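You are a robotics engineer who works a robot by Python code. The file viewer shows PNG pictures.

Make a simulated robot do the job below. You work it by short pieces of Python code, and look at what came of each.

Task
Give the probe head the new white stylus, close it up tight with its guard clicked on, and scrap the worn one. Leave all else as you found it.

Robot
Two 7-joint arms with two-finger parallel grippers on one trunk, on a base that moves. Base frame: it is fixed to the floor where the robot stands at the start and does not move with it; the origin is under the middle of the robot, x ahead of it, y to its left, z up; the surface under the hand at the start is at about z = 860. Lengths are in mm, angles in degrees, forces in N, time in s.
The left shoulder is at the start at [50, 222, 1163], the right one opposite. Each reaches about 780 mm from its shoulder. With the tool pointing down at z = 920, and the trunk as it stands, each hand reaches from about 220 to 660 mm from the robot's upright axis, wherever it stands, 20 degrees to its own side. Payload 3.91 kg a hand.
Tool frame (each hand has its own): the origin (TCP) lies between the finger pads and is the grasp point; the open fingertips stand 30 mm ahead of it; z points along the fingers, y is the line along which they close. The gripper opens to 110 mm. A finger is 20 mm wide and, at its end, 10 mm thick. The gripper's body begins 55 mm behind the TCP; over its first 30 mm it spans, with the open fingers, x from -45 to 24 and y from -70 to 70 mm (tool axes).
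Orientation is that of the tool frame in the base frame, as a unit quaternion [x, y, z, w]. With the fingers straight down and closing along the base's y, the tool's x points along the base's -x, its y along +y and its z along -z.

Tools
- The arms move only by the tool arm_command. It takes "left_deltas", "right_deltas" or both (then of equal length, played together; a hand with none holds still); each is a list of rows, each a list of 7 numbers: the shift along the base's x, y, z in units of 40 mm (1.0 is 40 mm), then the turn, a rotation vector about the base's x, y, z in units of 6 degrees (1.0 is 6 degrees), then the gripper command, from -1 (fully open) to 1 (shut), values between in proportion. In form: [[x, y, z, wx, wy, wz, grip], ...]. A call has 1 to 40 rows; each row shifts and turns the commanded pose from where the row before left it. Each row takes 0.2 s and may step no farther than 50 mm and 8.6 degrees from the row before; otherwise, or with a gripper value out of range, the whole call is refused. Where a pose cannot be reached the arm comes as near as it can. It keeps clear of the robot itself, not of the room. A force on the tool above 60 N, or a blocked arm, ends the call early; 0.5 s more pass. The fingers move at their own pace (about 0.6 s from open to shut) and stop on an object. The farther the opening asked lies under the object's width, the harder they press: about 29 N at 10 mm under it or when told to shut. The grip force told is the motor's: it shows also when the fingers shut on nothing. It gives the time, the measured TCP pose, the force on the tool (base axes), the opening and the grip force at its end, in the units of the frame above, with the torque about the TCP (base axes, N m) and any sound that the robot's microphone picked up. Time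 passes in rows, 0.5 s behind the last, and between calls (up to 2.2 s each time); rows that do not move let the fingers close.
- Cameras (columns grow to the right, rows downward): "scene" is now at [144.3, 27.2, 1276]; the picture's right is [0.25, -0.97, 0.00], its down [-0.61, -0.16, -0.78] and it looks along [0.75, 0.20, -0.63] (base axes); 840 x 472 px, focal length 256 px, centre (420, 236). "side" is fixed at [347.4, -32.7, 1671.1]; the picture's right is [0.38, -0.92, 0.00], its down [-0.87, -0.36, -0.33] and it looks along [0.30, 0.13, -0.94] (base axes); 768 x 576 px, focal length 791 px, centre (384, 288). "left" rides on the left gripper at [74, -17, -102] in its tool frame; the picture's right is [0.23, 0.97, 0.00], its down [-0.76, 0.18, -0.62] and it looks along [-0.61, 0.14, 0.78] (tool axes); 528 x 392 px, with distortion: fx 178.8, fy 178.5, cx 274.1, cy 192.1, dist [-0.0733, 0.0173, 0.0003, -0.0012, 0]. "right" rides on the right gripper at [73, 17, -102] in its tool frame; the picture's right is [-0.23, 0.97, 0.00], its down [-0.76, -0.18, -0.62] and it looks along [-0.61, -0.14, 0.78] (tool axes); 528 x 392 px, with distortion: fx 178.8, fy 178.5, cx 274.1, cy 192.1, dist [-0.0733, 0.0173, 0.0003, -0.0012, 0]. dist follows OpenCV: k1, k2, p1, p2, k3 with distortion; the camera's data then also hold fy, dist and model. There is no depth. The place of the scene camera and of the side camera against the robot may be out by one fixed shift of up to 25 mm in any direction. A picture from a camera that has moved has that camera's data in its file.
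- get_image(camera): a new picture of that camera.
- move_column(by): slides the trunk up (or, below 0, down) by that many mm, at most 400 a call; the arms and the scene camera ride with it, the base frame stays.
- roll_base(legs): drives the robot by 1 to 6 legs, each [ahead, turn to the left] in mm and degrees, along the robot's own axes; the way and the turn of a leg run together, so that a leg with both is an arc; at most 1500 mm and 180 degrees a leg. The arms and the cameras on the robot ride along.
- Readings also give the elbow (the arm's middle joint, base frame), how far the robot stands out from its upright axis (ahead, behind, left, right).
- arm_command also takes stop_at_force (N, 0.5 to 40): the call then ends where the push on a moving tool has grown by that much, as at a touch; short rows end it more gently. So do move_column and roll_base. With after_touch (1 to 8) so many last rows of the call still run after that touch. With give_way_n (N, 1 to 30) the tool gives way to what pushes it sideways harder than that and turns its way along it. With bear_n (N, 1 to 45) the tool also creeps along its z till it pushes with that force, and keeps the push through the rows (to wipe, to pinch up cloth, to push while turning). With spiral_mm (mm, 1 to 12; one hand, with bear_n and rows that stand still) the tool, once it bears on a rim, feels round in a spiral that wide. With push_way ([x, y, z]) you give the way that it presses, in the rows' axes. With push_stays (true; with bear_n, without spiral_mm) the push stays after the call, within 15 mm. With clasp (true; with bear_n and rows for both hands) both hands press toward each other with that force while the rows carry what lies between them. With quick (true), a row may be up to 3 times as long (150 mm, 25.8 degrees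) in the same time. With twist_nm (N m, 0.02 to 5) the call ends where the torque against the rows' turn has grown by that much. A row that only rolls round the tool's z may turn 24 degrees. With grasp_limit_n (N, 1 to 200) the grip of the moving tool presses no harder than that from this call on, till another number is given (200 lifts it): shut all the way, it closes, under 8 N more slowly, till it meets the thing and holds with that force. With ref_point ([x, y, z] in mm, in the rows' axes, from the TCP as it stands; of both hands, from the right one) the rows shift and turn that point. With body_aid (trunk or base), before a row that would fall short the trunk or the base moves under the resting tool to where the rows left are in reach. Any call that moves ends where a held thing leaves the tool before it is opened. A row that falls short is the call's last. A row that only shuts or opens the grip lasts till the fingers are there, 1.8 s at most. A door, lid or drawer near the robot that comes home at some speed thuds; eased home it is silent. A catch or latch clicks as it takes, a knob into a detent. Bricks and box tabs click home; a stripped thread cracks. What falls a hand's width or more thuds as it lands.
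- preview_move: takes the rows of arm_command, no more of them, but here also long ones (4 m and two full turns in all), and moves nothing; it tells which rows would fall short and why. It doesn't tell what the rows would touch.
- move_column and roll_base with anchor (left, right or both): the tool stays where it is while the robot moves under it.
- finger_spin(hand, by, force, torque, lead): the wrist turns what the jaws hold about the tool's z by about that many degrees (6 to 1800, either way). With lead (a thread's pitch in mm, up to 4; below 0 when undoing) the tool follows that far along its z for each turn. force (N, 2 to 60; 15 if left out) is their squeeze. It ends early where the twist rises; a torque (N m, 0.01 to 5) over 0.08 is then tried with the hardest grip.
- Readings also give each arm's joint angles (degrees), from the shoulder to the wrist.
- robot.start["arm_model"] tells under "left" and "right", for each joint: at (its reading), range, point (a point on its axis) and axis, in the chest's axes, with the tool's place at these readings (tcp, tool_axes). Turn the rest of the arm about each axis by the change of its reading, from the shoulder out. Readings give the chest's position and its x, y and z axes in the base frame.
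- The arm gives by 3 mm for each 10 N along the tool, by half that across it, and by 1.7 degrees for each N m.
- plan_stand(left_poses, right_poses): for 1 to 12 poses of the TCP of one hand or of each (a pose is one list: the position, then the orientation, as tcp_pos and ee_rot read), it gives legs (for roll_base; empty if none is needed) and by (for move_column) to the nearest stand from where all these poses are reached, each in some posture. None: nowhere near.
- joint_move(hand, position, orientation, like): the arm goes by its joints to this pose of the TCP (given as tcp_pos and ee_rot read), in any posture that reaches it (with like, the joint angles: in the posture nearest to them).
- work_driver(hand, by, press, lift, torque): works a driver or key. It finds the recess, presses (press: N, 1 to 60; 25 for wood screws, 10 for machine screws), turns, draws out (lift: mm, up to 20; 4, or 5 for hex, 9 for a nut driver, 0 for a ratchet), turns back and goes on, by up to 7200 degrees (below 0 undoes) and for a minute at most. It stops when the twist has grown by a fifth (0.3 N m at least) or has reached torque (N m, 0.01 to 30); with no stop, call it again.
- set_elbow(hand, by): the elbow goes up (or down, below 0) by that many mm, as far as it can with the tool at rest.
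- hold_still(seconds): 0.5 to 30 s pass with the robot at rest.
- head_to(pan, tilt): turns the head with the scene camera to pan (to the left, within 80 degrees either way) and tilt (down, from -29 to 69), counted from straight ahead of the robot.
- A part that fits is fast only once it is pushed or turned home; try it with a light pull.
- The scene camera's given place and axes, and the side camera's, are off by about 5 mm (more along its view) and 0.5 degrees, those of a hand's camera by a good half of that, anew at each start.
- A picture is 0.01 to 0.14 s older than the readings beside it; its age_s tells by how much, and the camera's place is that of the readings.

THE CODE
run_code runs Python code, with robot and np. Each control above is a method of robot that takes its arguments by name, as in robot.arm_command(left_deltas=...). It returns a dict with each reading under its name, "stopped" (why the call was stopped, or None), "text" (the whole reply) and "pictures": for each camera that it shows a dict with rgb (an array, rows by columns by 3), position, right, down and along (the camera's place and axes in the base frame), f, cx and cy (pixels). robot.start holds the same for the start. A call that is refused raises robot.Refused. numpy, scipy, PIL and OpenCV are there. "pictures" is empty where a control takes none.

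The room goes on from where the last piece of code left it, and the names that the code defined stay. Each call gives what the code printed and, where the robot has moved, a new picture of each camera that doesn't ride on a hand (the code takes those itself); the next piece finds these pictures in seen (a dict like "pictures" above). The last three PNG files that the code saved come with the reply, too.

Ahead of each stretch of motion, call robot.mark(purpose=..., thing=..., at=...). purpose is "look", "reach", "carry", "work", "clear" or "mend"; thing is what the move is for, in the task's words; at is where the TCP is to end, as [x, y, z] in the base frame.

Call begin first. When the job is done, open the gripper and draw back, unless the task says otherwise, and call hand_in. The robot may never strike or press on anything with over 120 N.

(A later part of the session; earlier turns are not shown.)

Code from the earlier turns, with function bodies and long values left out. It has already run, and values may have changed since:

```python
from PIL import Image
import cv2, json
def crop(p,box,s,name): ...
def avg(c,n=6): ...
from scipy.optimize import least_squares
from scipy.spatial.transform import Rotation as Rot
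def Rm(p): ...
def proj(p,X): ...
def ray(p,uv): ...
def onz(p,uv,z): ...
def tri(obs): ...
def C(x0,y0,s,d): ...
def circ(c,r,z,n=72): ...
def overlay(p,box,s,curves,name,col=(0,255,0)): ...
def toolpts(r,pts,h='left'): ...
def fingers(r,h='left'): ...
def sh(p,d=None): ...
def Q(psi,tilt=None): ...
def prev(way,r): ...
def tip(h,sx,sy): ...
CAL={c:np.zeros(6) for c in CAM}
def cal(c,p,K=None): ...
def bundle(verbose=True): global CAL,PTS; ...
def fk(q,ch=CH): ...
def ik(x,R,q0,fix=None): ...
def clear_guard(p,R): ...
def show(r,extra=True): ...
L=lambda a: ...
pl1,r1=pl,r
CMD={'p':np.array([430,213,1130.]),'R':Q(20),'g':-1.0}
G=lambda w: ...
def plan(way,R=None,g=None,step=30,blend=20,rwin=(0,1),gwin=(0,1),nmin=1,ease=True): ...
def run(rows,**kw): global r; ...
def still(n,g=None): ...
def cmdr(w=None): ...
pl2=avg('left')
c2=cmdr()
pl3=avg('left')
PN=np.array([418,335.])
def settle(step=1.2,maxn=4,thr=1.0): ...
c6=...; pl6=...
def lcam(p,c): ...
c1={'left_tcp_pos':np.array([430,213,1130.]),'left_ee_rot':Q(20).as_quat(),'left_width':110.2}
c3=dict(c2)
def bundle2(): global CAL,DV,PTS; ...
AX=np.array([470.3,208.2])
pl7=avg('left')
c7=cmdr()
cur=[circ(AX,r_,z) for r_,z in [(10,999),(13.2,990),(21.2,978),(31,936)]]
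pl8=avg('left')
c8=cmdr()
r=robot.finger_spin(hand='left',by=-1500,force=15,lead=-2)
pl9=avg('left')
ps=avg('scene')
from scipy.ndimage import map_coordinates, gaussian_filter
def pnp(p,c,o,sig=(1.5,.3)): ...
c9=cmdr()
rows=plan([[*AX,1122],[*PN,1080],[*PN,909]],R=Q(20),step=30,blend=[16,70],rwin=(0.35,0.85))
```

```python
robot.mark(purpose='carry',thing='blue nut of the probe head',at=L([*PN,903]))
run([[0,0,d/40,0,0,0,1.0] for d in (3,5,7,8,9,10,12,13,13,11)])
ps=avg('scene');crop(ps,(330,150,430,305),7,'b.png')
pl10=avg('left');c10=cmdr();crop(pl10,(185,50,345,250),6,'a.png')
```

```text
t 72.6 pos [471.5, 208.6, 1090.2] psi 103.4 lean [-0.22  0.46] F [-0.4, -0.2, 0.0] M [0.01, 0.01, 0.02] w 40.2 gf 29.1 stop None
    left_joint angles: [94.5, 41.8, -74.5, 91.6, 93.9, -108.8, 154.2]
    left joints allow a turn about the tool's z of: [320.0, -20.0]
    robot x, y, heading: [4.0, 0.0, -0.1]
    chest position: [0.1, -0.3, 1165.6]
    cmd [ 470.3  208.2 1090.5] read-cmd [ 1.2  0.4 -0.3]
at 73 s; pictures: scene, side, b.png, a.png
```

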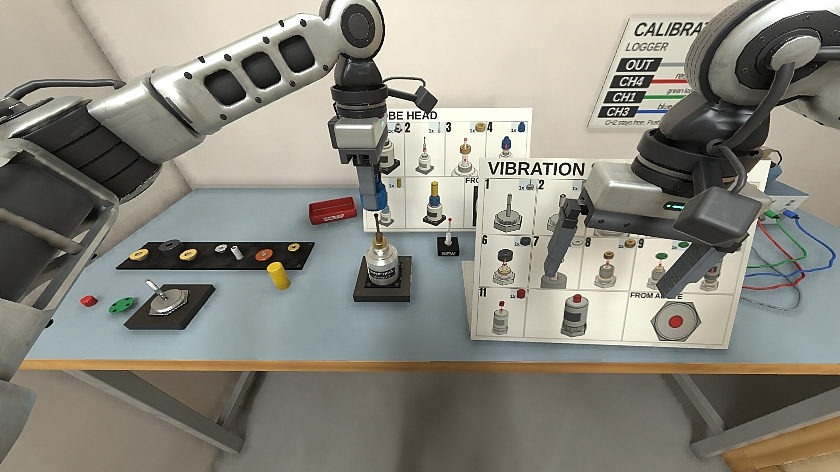

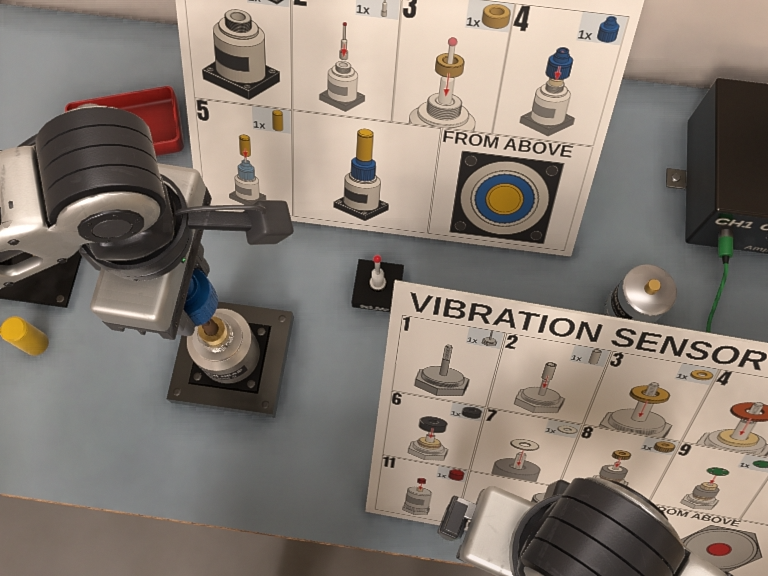

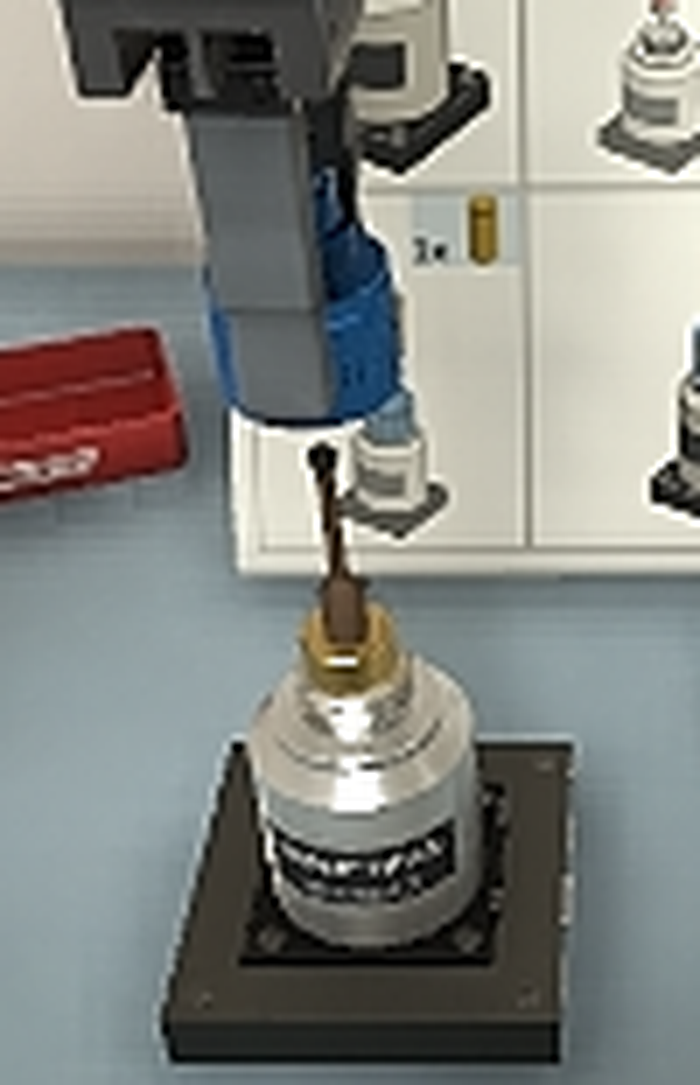

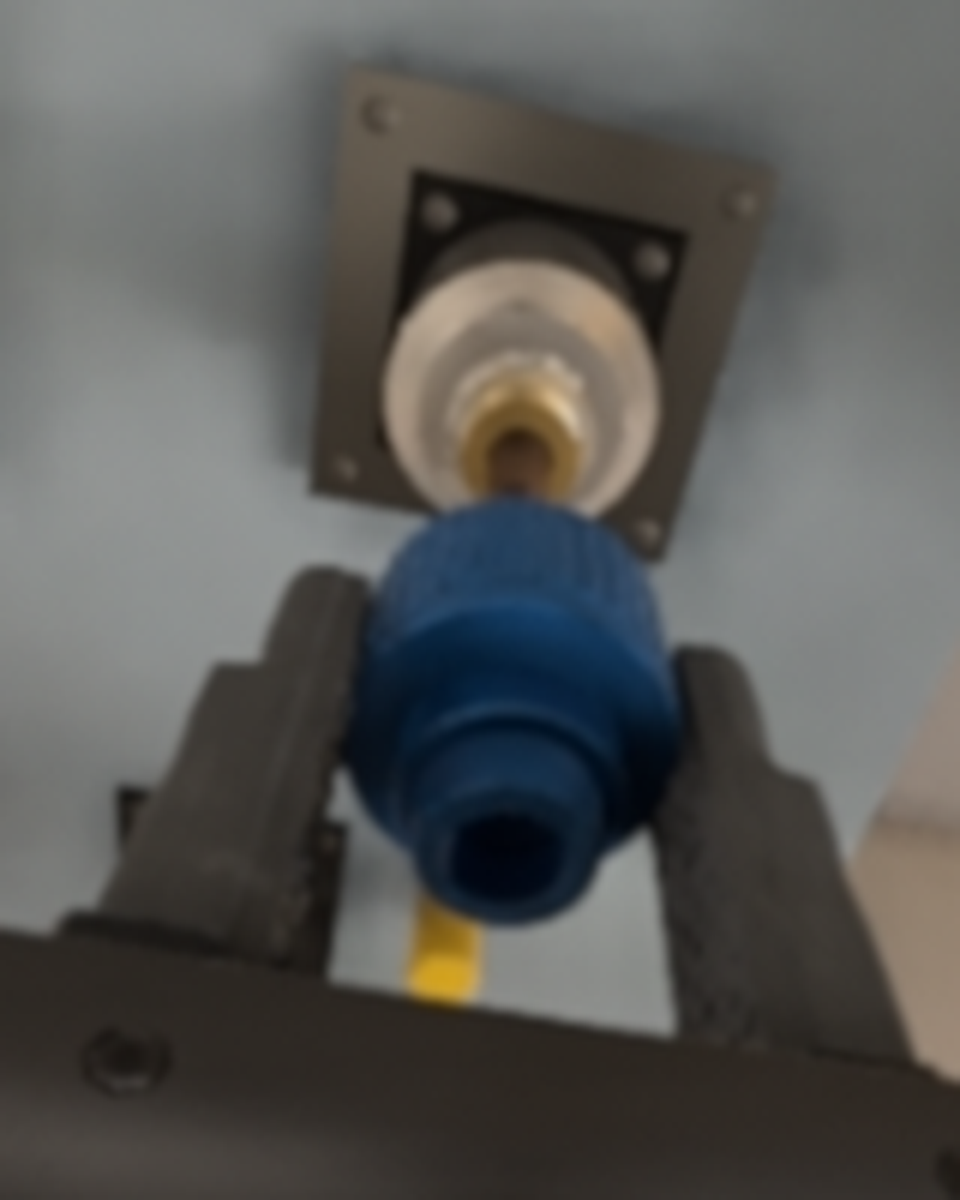

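```python
print(pnp(pl10,c10,C(185,50,6,dict(NR=(778,170),FR=(347,65),sNR=(742,201),sFR=(380,113),iFR=(439,211),iNR=(651,260),FL=(307,492),NL=(661,563),sNL=(646,531)))))
rows=plan([[*PN,1100],[*PN,910]],R=Q(20),step=32,blend=[75],rwin=(0.0,0.9))+[[0,0,-3.5/40,0,0,0,1.0],[0,0,-2/40,0,0,0,1.0],[0,0,-1.2/40,0,0,0,1.0]]+still(2)
pv=robot.preview_move(left_deltas=rows)['text'];print(len(rows),pv)
if 'short' not in pv:
    run(rows)
    if r['left_mean force'][2]<0.5: settle(1.2,3,0.5)
ps=avg('scene');pd=avg('side');pl11=avg('left');c11=cmdr()
cur=[circ(AX,r_,z) for r_,z in [(12,970),(12,958),(14.5,958),(6,986),(31,936)]]+[np.r_[AX,1029]]
overlay(cal('scene',ps),(355,205,410,285),14,cur,'a.png');overlay(cal('side',pd),(180,300,260,380),13,cur,'b.png');crop(pd,(180,300,260,380),13,'c.png')
```

```text
(array([-0.03,  0.46,  0.02,  0.14, -0.01,  0.33]), np.float64(0.6350902461538794))
18 every row is in reach
t 76.2 pos [417.5, 336.1, 902.9] psi 20.5 lean [0.5  0.44] F [0.2, -0.2, -1.2] M [-0.04, -0.01, 0.0] w 40.2 gf 28.4 stop None
    left_mean force: [0.09, 0.18, -1.12]
    left_joint angles: [77.3, 68.0, -87.5, 104.7, 82.3, -82.0, 57.6]
    left joints allow a turn about the tool's z of: [230.0, -110.0]
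    robot x, y, heading: [4.0, 0.0, -0.1]
    chest position: [-1.0, 1.6, 1161.2]
    cmd [418.  335.  903.3] read-cmd [-0.5  1.1 -0.4]
t 76.9 pos [417.6, 336.1, 902.8] psi 20.5 lean [0.62 0.46] F [0.8, -0.1, -0.9] M [-0.01, 0.02, 0.01] w 40.2 gf 28.5 stop None
    left_mean force: [-0.05, -0.44, -0.79]
    left_joint angles: [77.3, 68.0, -87.5, 104.7, 82.3, -82.0, 57.6]
    left joints allow a turn about the tool's z of: [230.0, -110.0]
    robot x, y, heading: [4.0, 0.0, -0.1]
    chest position: [-1.0, 1.6, 1161.2]
    cmd [418.  335.  902.1] read-cmd [-0.4  1.1  0.7]
t 77.6 pos [417.4, 335.7, 900.0] psi 20.5 lean [0.62 0.46] F [0.4, 0.0, -0.5] M [0.0, -0.02, 0.0] w 40.2 gf 28.0 stop None
    left_mean force: [-0.22, 0.07, -0.43]
    left_joint angles: [77.1, 68.1, -87.6, 104.9, 82.2, -81.8, 57.8]
    left joints allow a turn about the tool's z of: [230.0, -110.0]
    robot x, y, heading: [4.0, 0.0, -0.1]
    chest position: [-1.0, 1.6, 1161.2]
    cmd [418.  335.  900.9] read-cmd [-0.6  0.7 -0.9]
t 78.3 pos [417.6, 335.8, 899.5] psi 20.5 lean [0.5  0.44] F [-0.1, -0.2, -0.7] M [-0.04, 0.01, -0.01] w 40.2 gf 28.5 stop None
    left_mean force: [0.19, -0.09, -0.04]
    left_joint angles: [76.9, 68.0, -87.6, 104.8, 82.1, -81.6, 57.7]
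    left joints allow a turn about the tool's z of: [230.0, -110.0]
    robot x, y, heading: [4.0, 0.0, -0.1]
    chest position: [-1.0, 1.6, 1161.2]
    cmd [418.  335.  899.7] read-cmd [-0.4  0.8 -0.2]
at 78 s; pictures: scene, side, a.png, b.png, c.png
```

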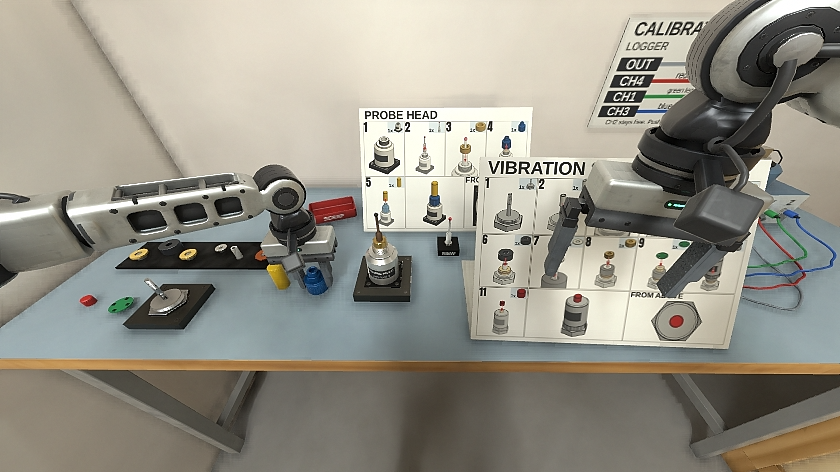

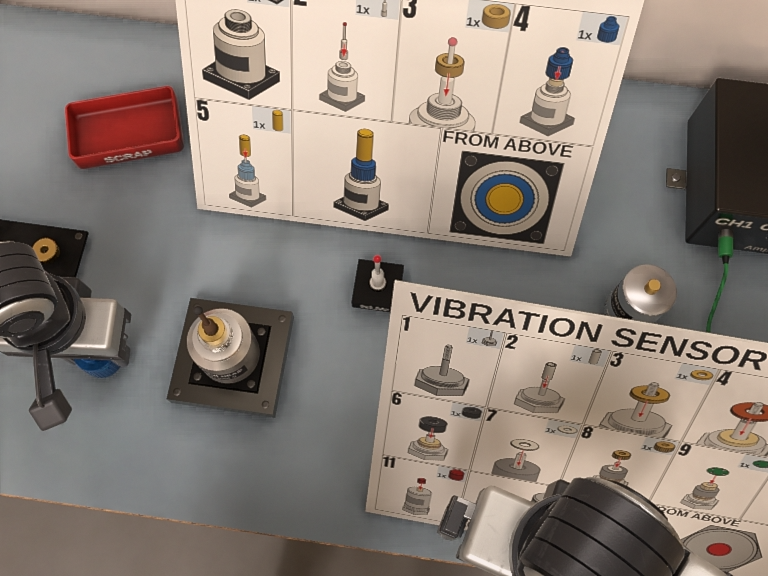

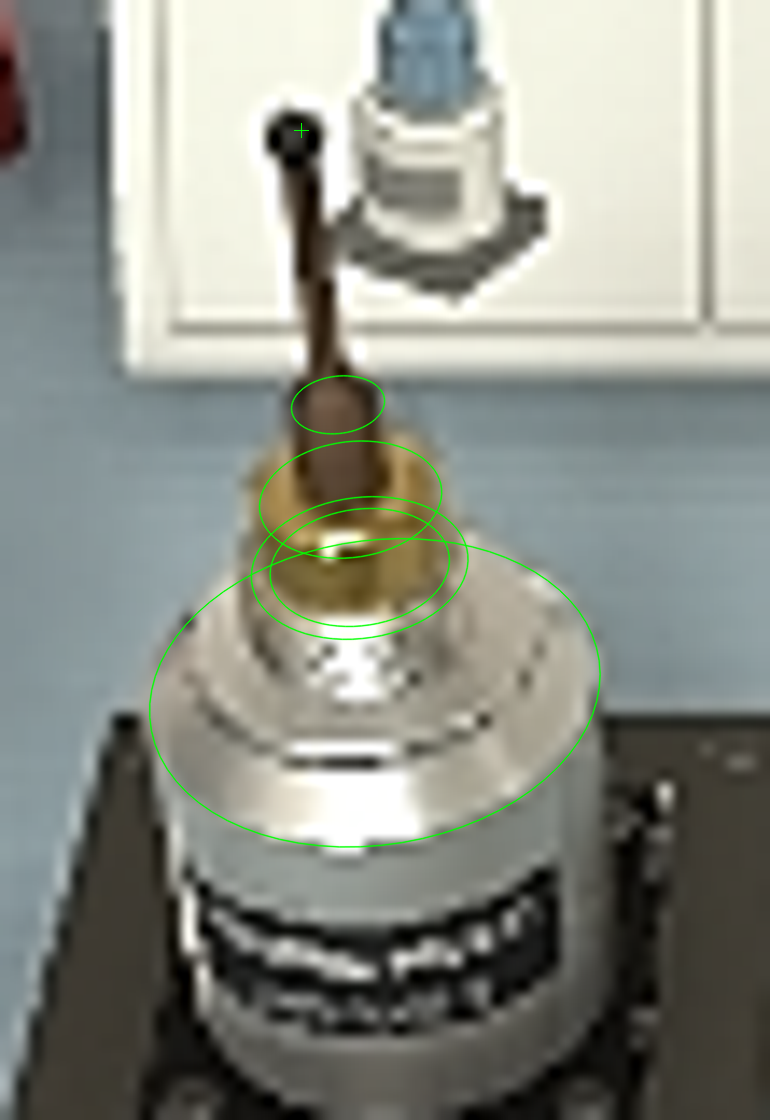

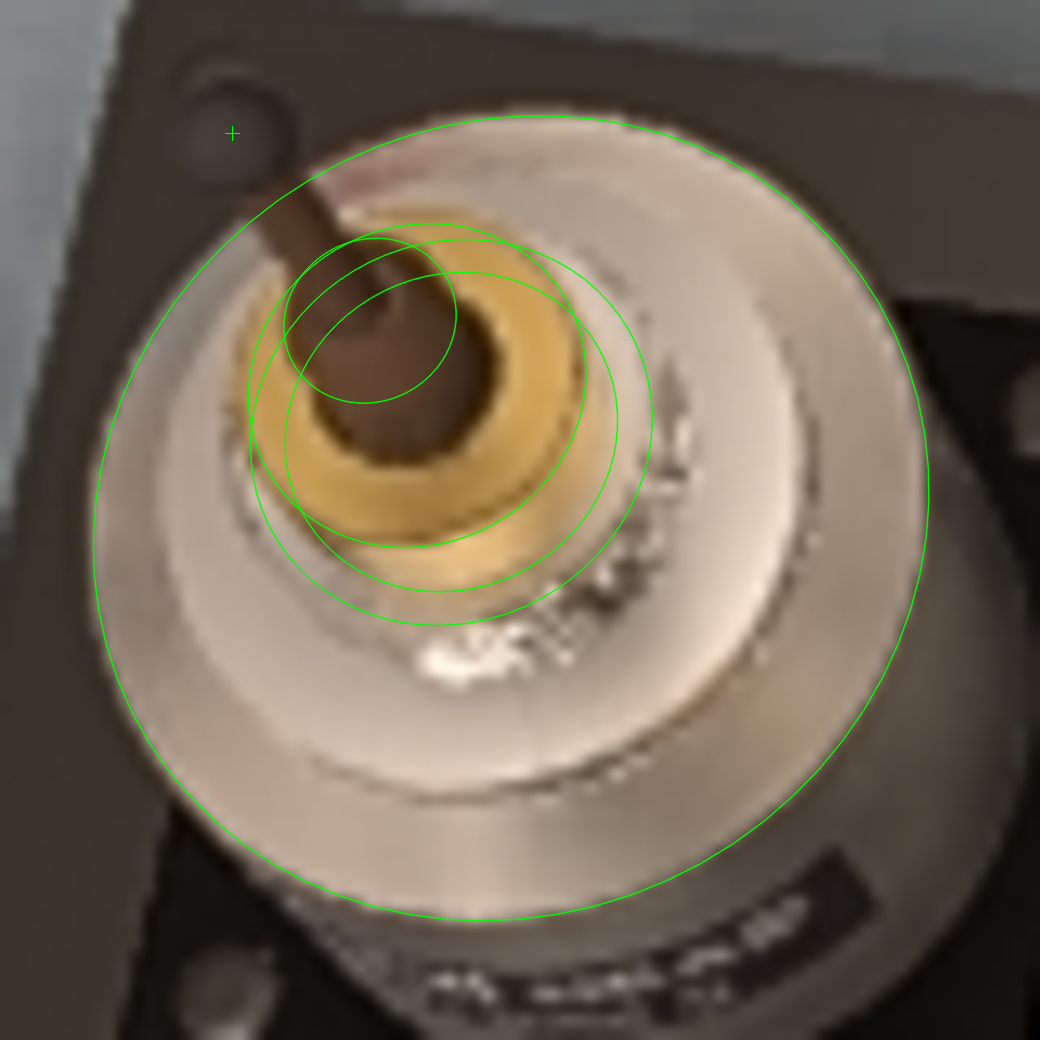

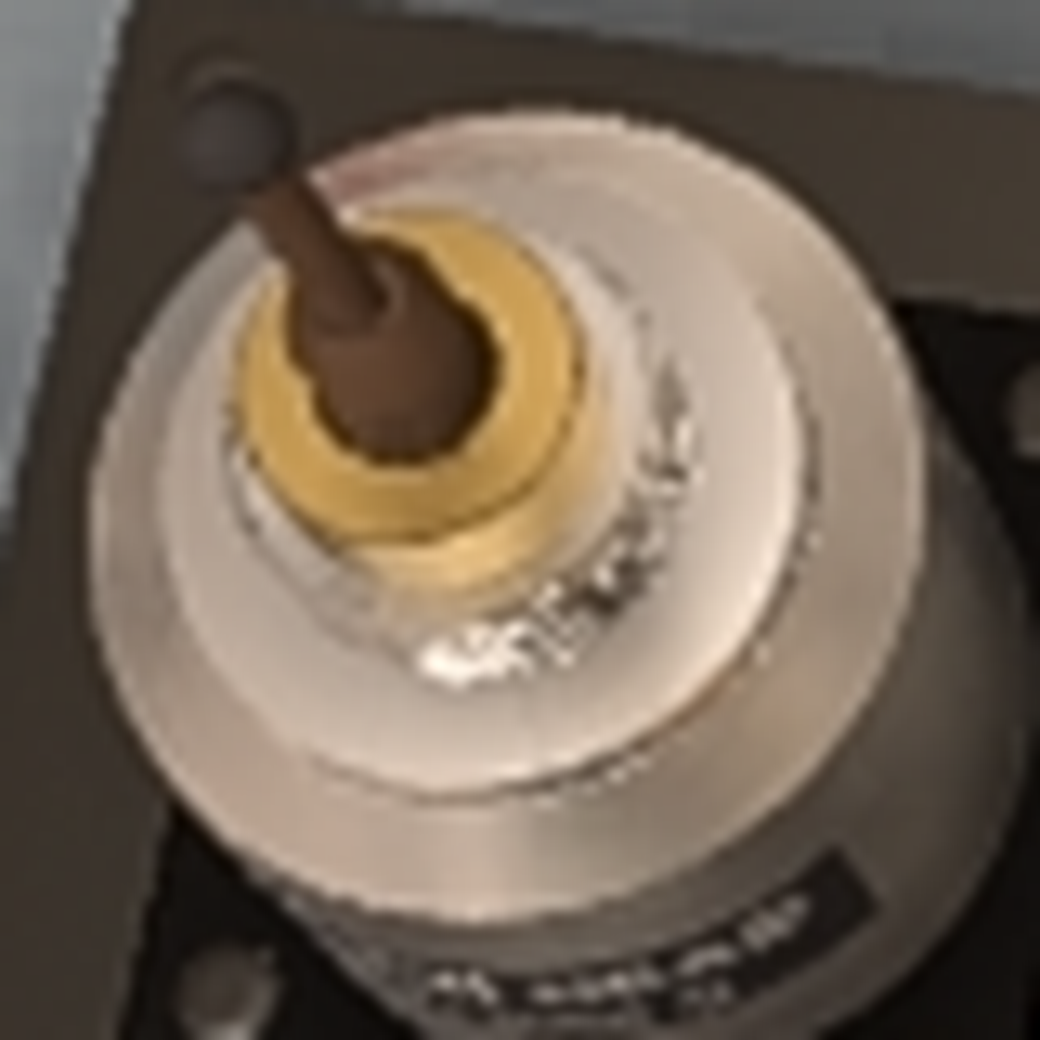

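```python
CMD['R']=Rot.from_rotvec([0.42,-0.55,0],degrees=True)*Q(20.5)
rv=(Q(20)*CMD['R'].inv()).as_rotvec(degrees=True)
run([L([0,0,-1.3/40,*(rv/6),1.0])]+still(2))
if r['left_mean force'][2]<0.8: settle(1.3,3,0.8)
```

```text
t 79.0 pos [417.9, 335.9, 899.4] psi 20.1 lean [0.45 0.08] F [-0.9, 1.9, 2.7] M [0.07, -0.03, 0.09] w 40.2 gf 28.7 stop None
    left_mean force: [-0.83, 1.85, 2.38]
    left_joint angles: [76.8, 68.0, -87.5, 104.3, 82.6, -81.6, 56.9]
    left joints allow a turn about the tool's z of: [220.0, -110.0]
    robot x, y, heading: [4.0, 0.0, -0.1]
    chest position: [-1.2, 1.7, 1161.2]
    cmd [418.  335.  898.4] read-cmd [-0.1  0.9  1. ]
at 79 s; pictures: scene, side
```

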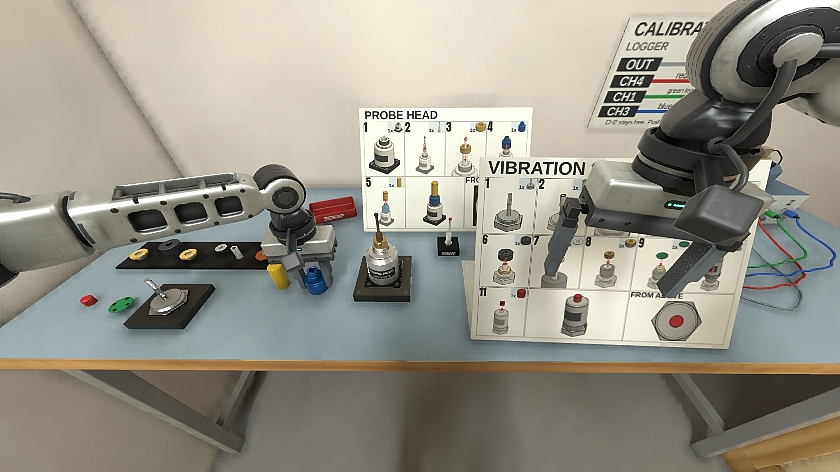

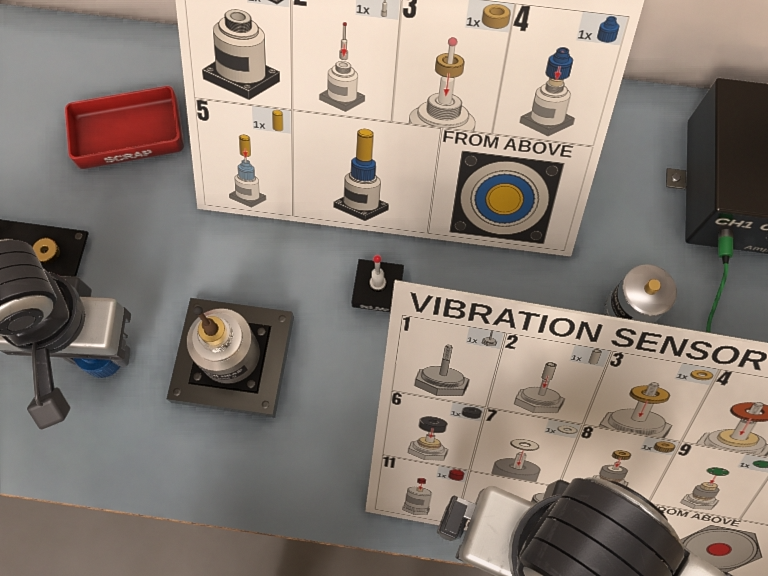

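```python
robot.mark(purpose='clear',thing='blue nut of the probe head',at=L([*PN,899.2]))
run([[0,0,0.8/40,0,0,0,G(42)],[0,0,0,0,0,0,G(58)]])
plN=avg('left');cN=cmdr()
rows=plan([[*PN,1065],[*AX,1095],[*AX,992.8]],g=G(42),step=34,blend=[55,20],gwin=(0.4,0.75))+still(2,G(42))
pv=robot.preview_move(left_deltas=rows)['text'];print(len(rows),pv)
if 'short' not in pv:
    robot.mark(purpose='reach',thing='brass ring of the probe head',at=L([*AX,992.8]))
    run(rows)
pl12=avg('left');c12=cmdr();ps=avg('scene')
cur=[circ(AX,r_,z) for r_,z in [(12.5,972.5),(15,959.5),(6,986),(31,936)]]+[np.r_[AX,1029]]
overlay(cal('left',lcam(pl12,c12)),(205,100,335,240),8,cur+fingers(c12),'a.png')
overlay(cal('scene',ps),(345,200,415,280),12,fingers(c12),'b.png')
overlay(cal('left',lcam(plN,cN)),(205,100,335,240),7,[circ(PN,r_,z-87.8) for r_,z in [(10,999),(13.2,990),(21.2,978)]],'c.png')
```

```text
t 79.7 pos [416.8, 334.2, 898.9] psi 20.0 lean [ 0.13 -0.09] F [-0.1, -0.5, -0.3] M [0.04, 0.03, -0.04] w 58.3 gf 0.1 stop None
    left_joint angles: [76.7, 67.8, -87.6, 104.2, 82.6, -81.6, 56.9]
    left joints allow a turn about the tool's z of: [220.0, -110.0]
    robot x, y, heading: [4.0, 0.0, -0.1]
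    chest position: [-1.2, 1.6, 1161.1]
    cmd [418.  335.  899.2] read-cmd [-1.2 -0.8 -0.3]
18 every row is in reach
t 83.3 pos [471.5, 207.9, 990.7] psi 20.1 lean [-0.32 -0.17] F [-0.2, -0.3, 0.6] M [-0.03, -0.03, 0.0] w 42.5 gf 0.2 stop None
    left_mean force: [0.36, 0.09, -0.57]
    left_joint angles: [87.3, 44.9, -82.8, 95.9, 89.0, -95.6, 71.0]
    left joints allow a turn about the tool's z of: [240.0, -100.0]
    robot x, y, heading: [4.0, 0.0, -0.1]
    chest position: [-1.0, 1.6, 1161.7]
    cmd [470.3 208.2 992.8] read-cmd [ 1.2 -0.3 -2.1]
at 83 s; pictures: scene, side, a.png, b.png, c.png
```

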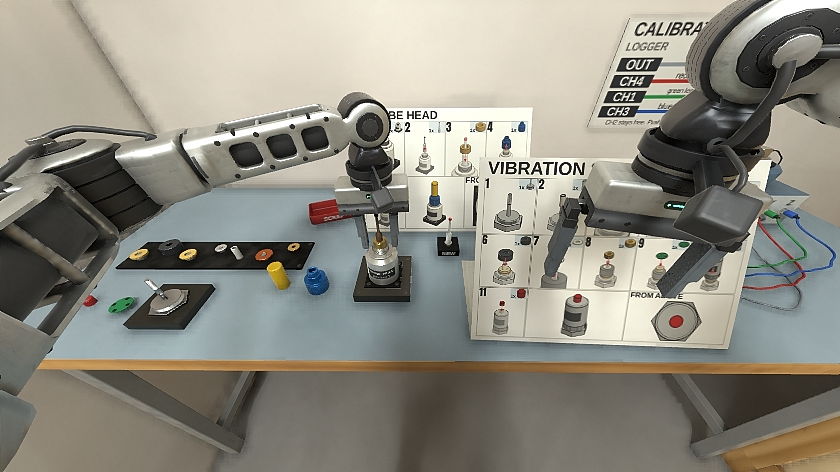

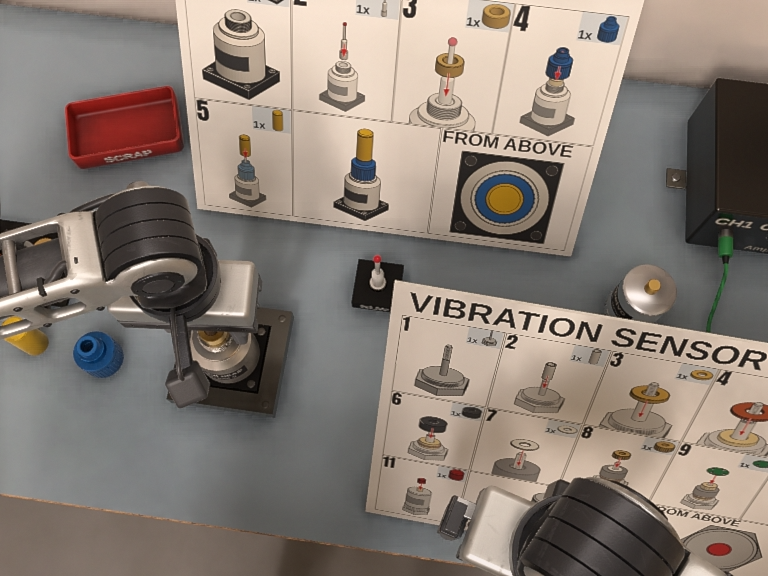

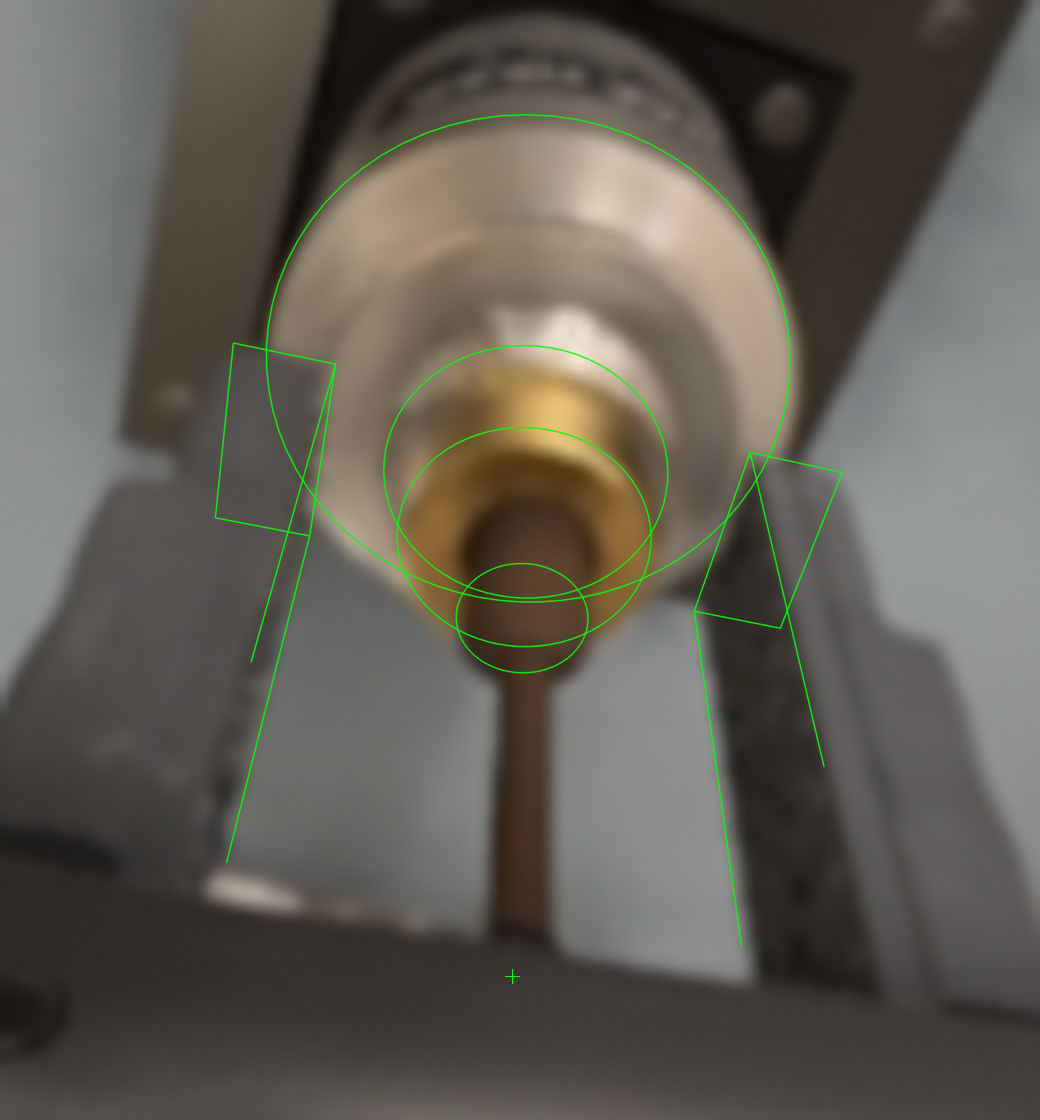

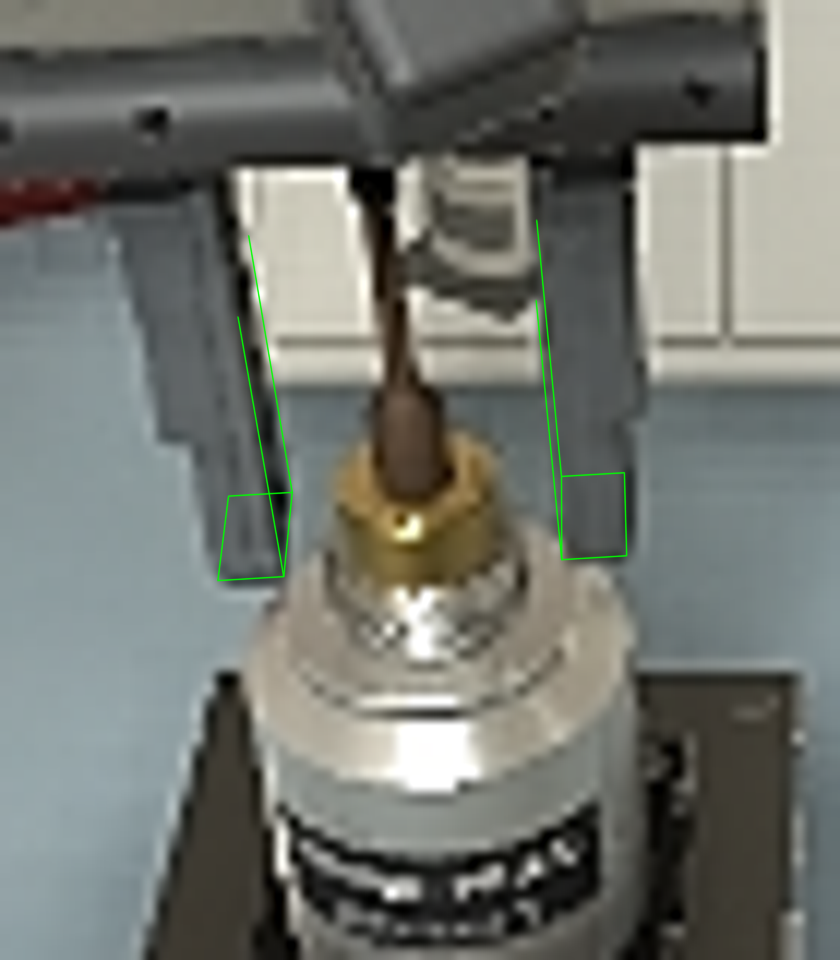

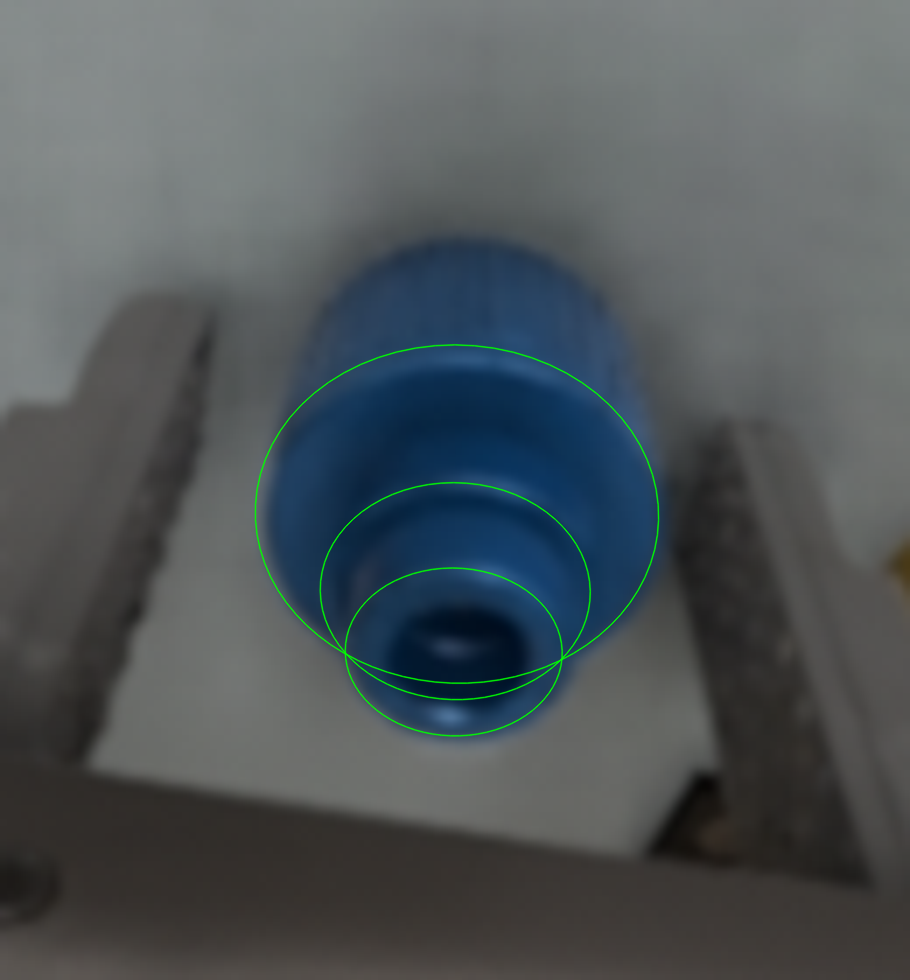

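```python
def geom(g):
    cx,cy,yaw,h1,h2,zp,rr,zr=g;R2=Rot.from_euler('z',yaw,degrees=True);X=[];T=[]
    for h in (h1,h2):
        for k in range(4):
            Rk=R2*Rot.from_euler('z',90*k,degrees=True)
            for t in np.linspace(-.85,.85,16): X.append(Rk.apply([h,t*h,0])+[cx,cy,zp]);T.append(Rk.apply([0,1,0]))
    for a in np.linspace(0,2*np.pi,72,endpoint=False):
        X.append([cx+rr*np.cos(a),cy+rr*np.sin(a),zr]);T.append([-np.sin(a),np.cos(a),0])
    return np.array(X),np.array(T)
_U,_T=geom([0,0,0,1,1,0,1,0])
def geomf(g):
    cx,cy,yaw,h1,h2,zp,rr,zr=g;X=_U.copy();X[:64]*=h1;X[64:128]*=h2;X[128:]*=rr;X[:128]=Rot.from_euler('z',yaw,degrees=True).apply(X[:128]);X[:128,2]=zp;X[128:,2]=zr;X[:,:2]+=[cx,cy];return X
def visible(X,q,c,held):
    ok=np.ones(len(X),bool);R=Rot.from_quat(c['left_ee_rot']);w=c['left_width']/2
    for s in np.linspace(0.03,.9,120):
        Y=X+(q['position']-X)*s;d=np.linalg.norm(Y[:,:2]-AX,axis=1)
        ok&=~((d<34)&(Y[:,2]<938)&(np.arange(len(X))<128)&(Y[:,2]>886));ok&=~((d<24)&(Y[:,2]<982));ok&=~((d<16)&(Y[:,2]<1050))
        Z=R.inv().apply(Y-c['left_tcp_pos'])
        ok&=~((abs(Z[:,0])<14)&(abs(Z[:,1])>w-3)&(abs(Z[:,1])<w+19)&(Z[:,2]<33))
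        ok&=~((np.hypot(Z[:,0],Z[:,1])<held)&(Z[:,2]<48));ok&=~((Z[:,0]<26)&(Z[:,2]<-53))
    return ok
def edges(p,q,X,T,rng=2.5,thr=3):
    I=p['rgb'].astype(float);uv=proj(q,X);t=proj(q,X+T*.1)-uv;t/=np.linalg.norm(t,axis=1)[:,None];n=np.c_[t[:,1],-t[:,0]]
    s=np.arange(-rng,rng+.01,.1);out=[]
    def samp(o): 
        a=uv[:,None,:]+n[:,None,:]*(s[None,:,None]+o)-.5
        return np.stack([map_coordinates(I[...,k],[a[...,1],a[...,0]],order=3,mode='nearest') for k in range(3)],-1)
    g=np.linalg.norm(samp(.6)-samp(-.6),axis=-1)/1.7;j=g.argmax(1)
    ok=(j>1)&(j<len(s)-2)&(g.max(1)>thr)
    return uv+n*s[j][:,None],n,ok
def mkc(c,x):
    d=dict(c);d['left_tcp_pos']=np.array(c['left_tcp_pos'])+x[:3];d['left_ee_rot']=(Rot.from_rotvec(x[3:],degrees=True)*Rot.from_quat(c['left_ee_rot'])).as_quat();return d
GE=np.array([470.2,208.1,14.6,55,35.2,878,31,936])
def getobs(p,c,held,x=np.zeros(6)):
    X,T=geom(GE);cc=mkc(c,x);q=cal('left',lcam(p,cc));e,n,ok=edges(p,q,X,T);ok&=visible(X,q,cc,held)
    dirc=(q['position'][:2]-AX);dirc/=np.linalg.norm(dirc);ok[128:]&=((X[128:,:2]-AX)@dirc>-12)
    return e,n,ok
VW=[(pl1,c1,0),(pl2,c2,0),(pl3,c3,0),(pl6,c6,0),(pl7,c7,0),(pl8,c8,0),(pl9,c9,24),(pl10,c10,24),(pl12,c12,0)]
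DX=np.zeros((len(VW),6));CL0=CAL['left'].copy()
for it in range(2):
    OB=[getobs(p,c,h,DX[i]) for i,(p,c,h) in enumerate(VW)]
    def f(x):
        g=x[:8];K=dict(CAL);K['left']=x[8:14];D=x[14:].reshape(-1,6);X=geomf(g)
        out=[(x[8:14]-CL0)/[.5,.5,.7,.15,.15,.15],(D/[.5,.5,.5,.15,.15,.15]).ravel(),[(g[5]-878)/.7]]
        for (p,c,h),(e,n,ok),d in zip(VW,OB,D):
            out.append((((proj(cal('left',lcam(p,mkc(c,d)),K),X)-e)*n).sum(1)/.5)[ok])
        return np.concatenate(out)
    s=least_squares(f,np.r_[GE,CAL['left'],DX.ravel()],loss='soft_l1');GE=s.x[:8];CAL['left']=s.x[8:14];DX=s.x[14:].reshape(-1,6)
    print(np.median(abs(s.fun))*.5,[o[2].sum() for o in OB])
print(GE,CAL['left'],CL0);print(DX)
for (p,c,h),d in zip(VW,DX):
    cc=mkc(c,d);print('axis in tool frame at tips',Rot.from_quat(cc['left_ee_rot']).inv().apply(np.r_[GE[:2],cc['left_tcp_pos'][2]-20]-cc['left_tcp_pos']))
im=np.array(Image.fromarray(pl12['rgb']).crop((185,50,355,220)).resize((1020,1020),Image.BICUBIC))
for e in OB[-1][0][OB[-1][2]]: cv2.circle(im,(int((e[0]-185)*6),int((e[1]-50)*6)),2,(0,255,0),-1)
Image.fromarray(im).save('a.png')
```

```text
0.11252947805960693 [np.int64(123), np.int64(117), np.int64(116), np.int64(106), np.int64(99), np.int64(96), np.int64(101), np.int64(120), np.int64(100)]
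0.10640524564938106 [np.int64(127), np.int64(119), np.int64(117), np.int64(107), np.int64(107), np.int64(98), np.int64(100), np.int64(121), np.int64(104)]
[470.31 208.47  14.54  55.11  36.32 878.3   31.49 936.91] [ 2.89  1.64  2.35  0.25 -0.08 -0.  ] [ 2.62  2.02  2.49  0.27 -0.1  -0.04]
[[ 0.18 -0.15  0.13  0.02 -0.04 -0.3 ]
 [-0.62  0.38 -0.05 -0.01  0.11 -0.08]
 [-0.44  0.21  0.06  0.    0.13 -0.05]
 [ 0.06 -0.07  0.06  0.03  0.06 -0.01]
 [ 0.38 -0.05  0.04 -0.06  0.33 -0.01]
 [ 0.25  0.54  0.2   0.03  0.05  0.07]
 [ 0.29  0.07 -0.1   0.7  -0.06  0.21]
 [-0.01 -0.28 -0.03  0.51 -0.    0.02]
 [-0.34 -0.75 -0.96  0.16  0.05  0.06]]
axis in tool frame at tips [-36.29 -17.65  20.02]
axis in tool frame at tips [-2.34  0.1  20.  ]
axis in tool frame at tips [-2.24  0.32 20.  ]
axis in tool frame at tips [ 0.42  1.95 20.  ]
axis in tool frame at tips [ 0.42 -0.05 20.  ]
axis in tool frame at tips [ 0.33  0.13 20.  ]
axis in tool frame at tips [-0.03  0.3  20.  ]
axis in tool frame at tips [-0.36 -0.11 20.  ]
axis in tool frame at tips [-0.68  0.78 20.  ]
at 83 s; pictures: a.png
```

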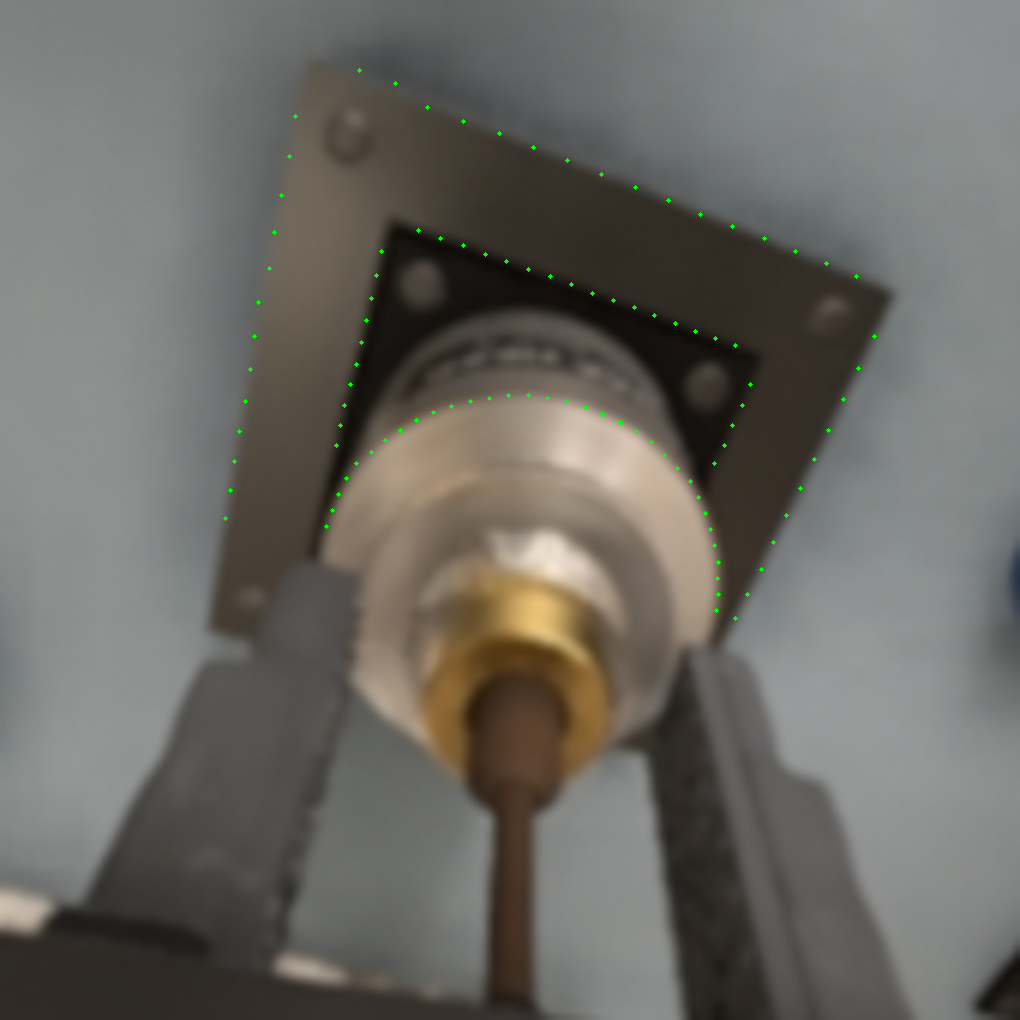

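```python
AX=GE[:2].copy()
def locate(p,c,held=0,sig=(1.,.2)):
    x=np.zeros(6);X=geomf(GE)
    for it in range(3):
        e,n,ok=getobs(p,c,held,x)
        f=lambda d: np.r_[d[:3]/sig[0],d[3:]/sig[1],(((proj(cal('left',lcam(p,mkc(c,d))),X)-e)*n).sum(1)/.5)[ok]]
        s=least_squares(f,x,loss='soft_l1');x=s.x
    print('    locate',x,'n',ok.sum(),'med',(np.median(abs(s.fun))*.5).round(2));return x
CMD['p']=CMD['p']+DX[-1,:3]
d=(np.r_[AX,993]-CMD['p'])/40
run([L([*d,0,0,0,G(34)]),[0,0,0,0,0,0,1.0]]+still(2,1.0),grasp_limit_n=15)
pl13=avg('left');c13=cmdr();x=locate(pl13,c13)
cur=[circ(AX,r_,z) for r_,z in [(12.5,972.5),(15,959.5),(6,986),(31.5,936.9)]]+[np.r_[AX,1029]]
overlay(cal('left',lcam(pl13,mkc(c13,x))),(205,100,335,240),8,cur,'a.png')
```

```text
t 85.0 pos [469.9, 209.0, 992.4] psi 19.8 lean [-0.09 -0.13] F [-0.4, -0.3, -0.7] M [0.02, 0.0, 0.0] w 24.4 gf 12.8 stop None
    left_mean force: [-0.16, -0.07, 0.39]
    left_joint angles: [89.3, 45.1, -85.0, 95.8, 90.2, -94.5, 70.4]
    left joints allow a turn about the tool's z of: [240.0, -100.0]
    robot x, y, heading: [4.0, 0.0, -0.1]
    chest position: [0.7, -0.1, 1161.8]
    cmd [470.31 208.47 993.  ] read-cmd [-0.41  0.53 -0.6 ]
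    locate [ 0.32 -0.16  0.6   0.1  -0.03 -0.13] n 107 med 0.1
at 85 s; pictures: scene, side, a.png
```

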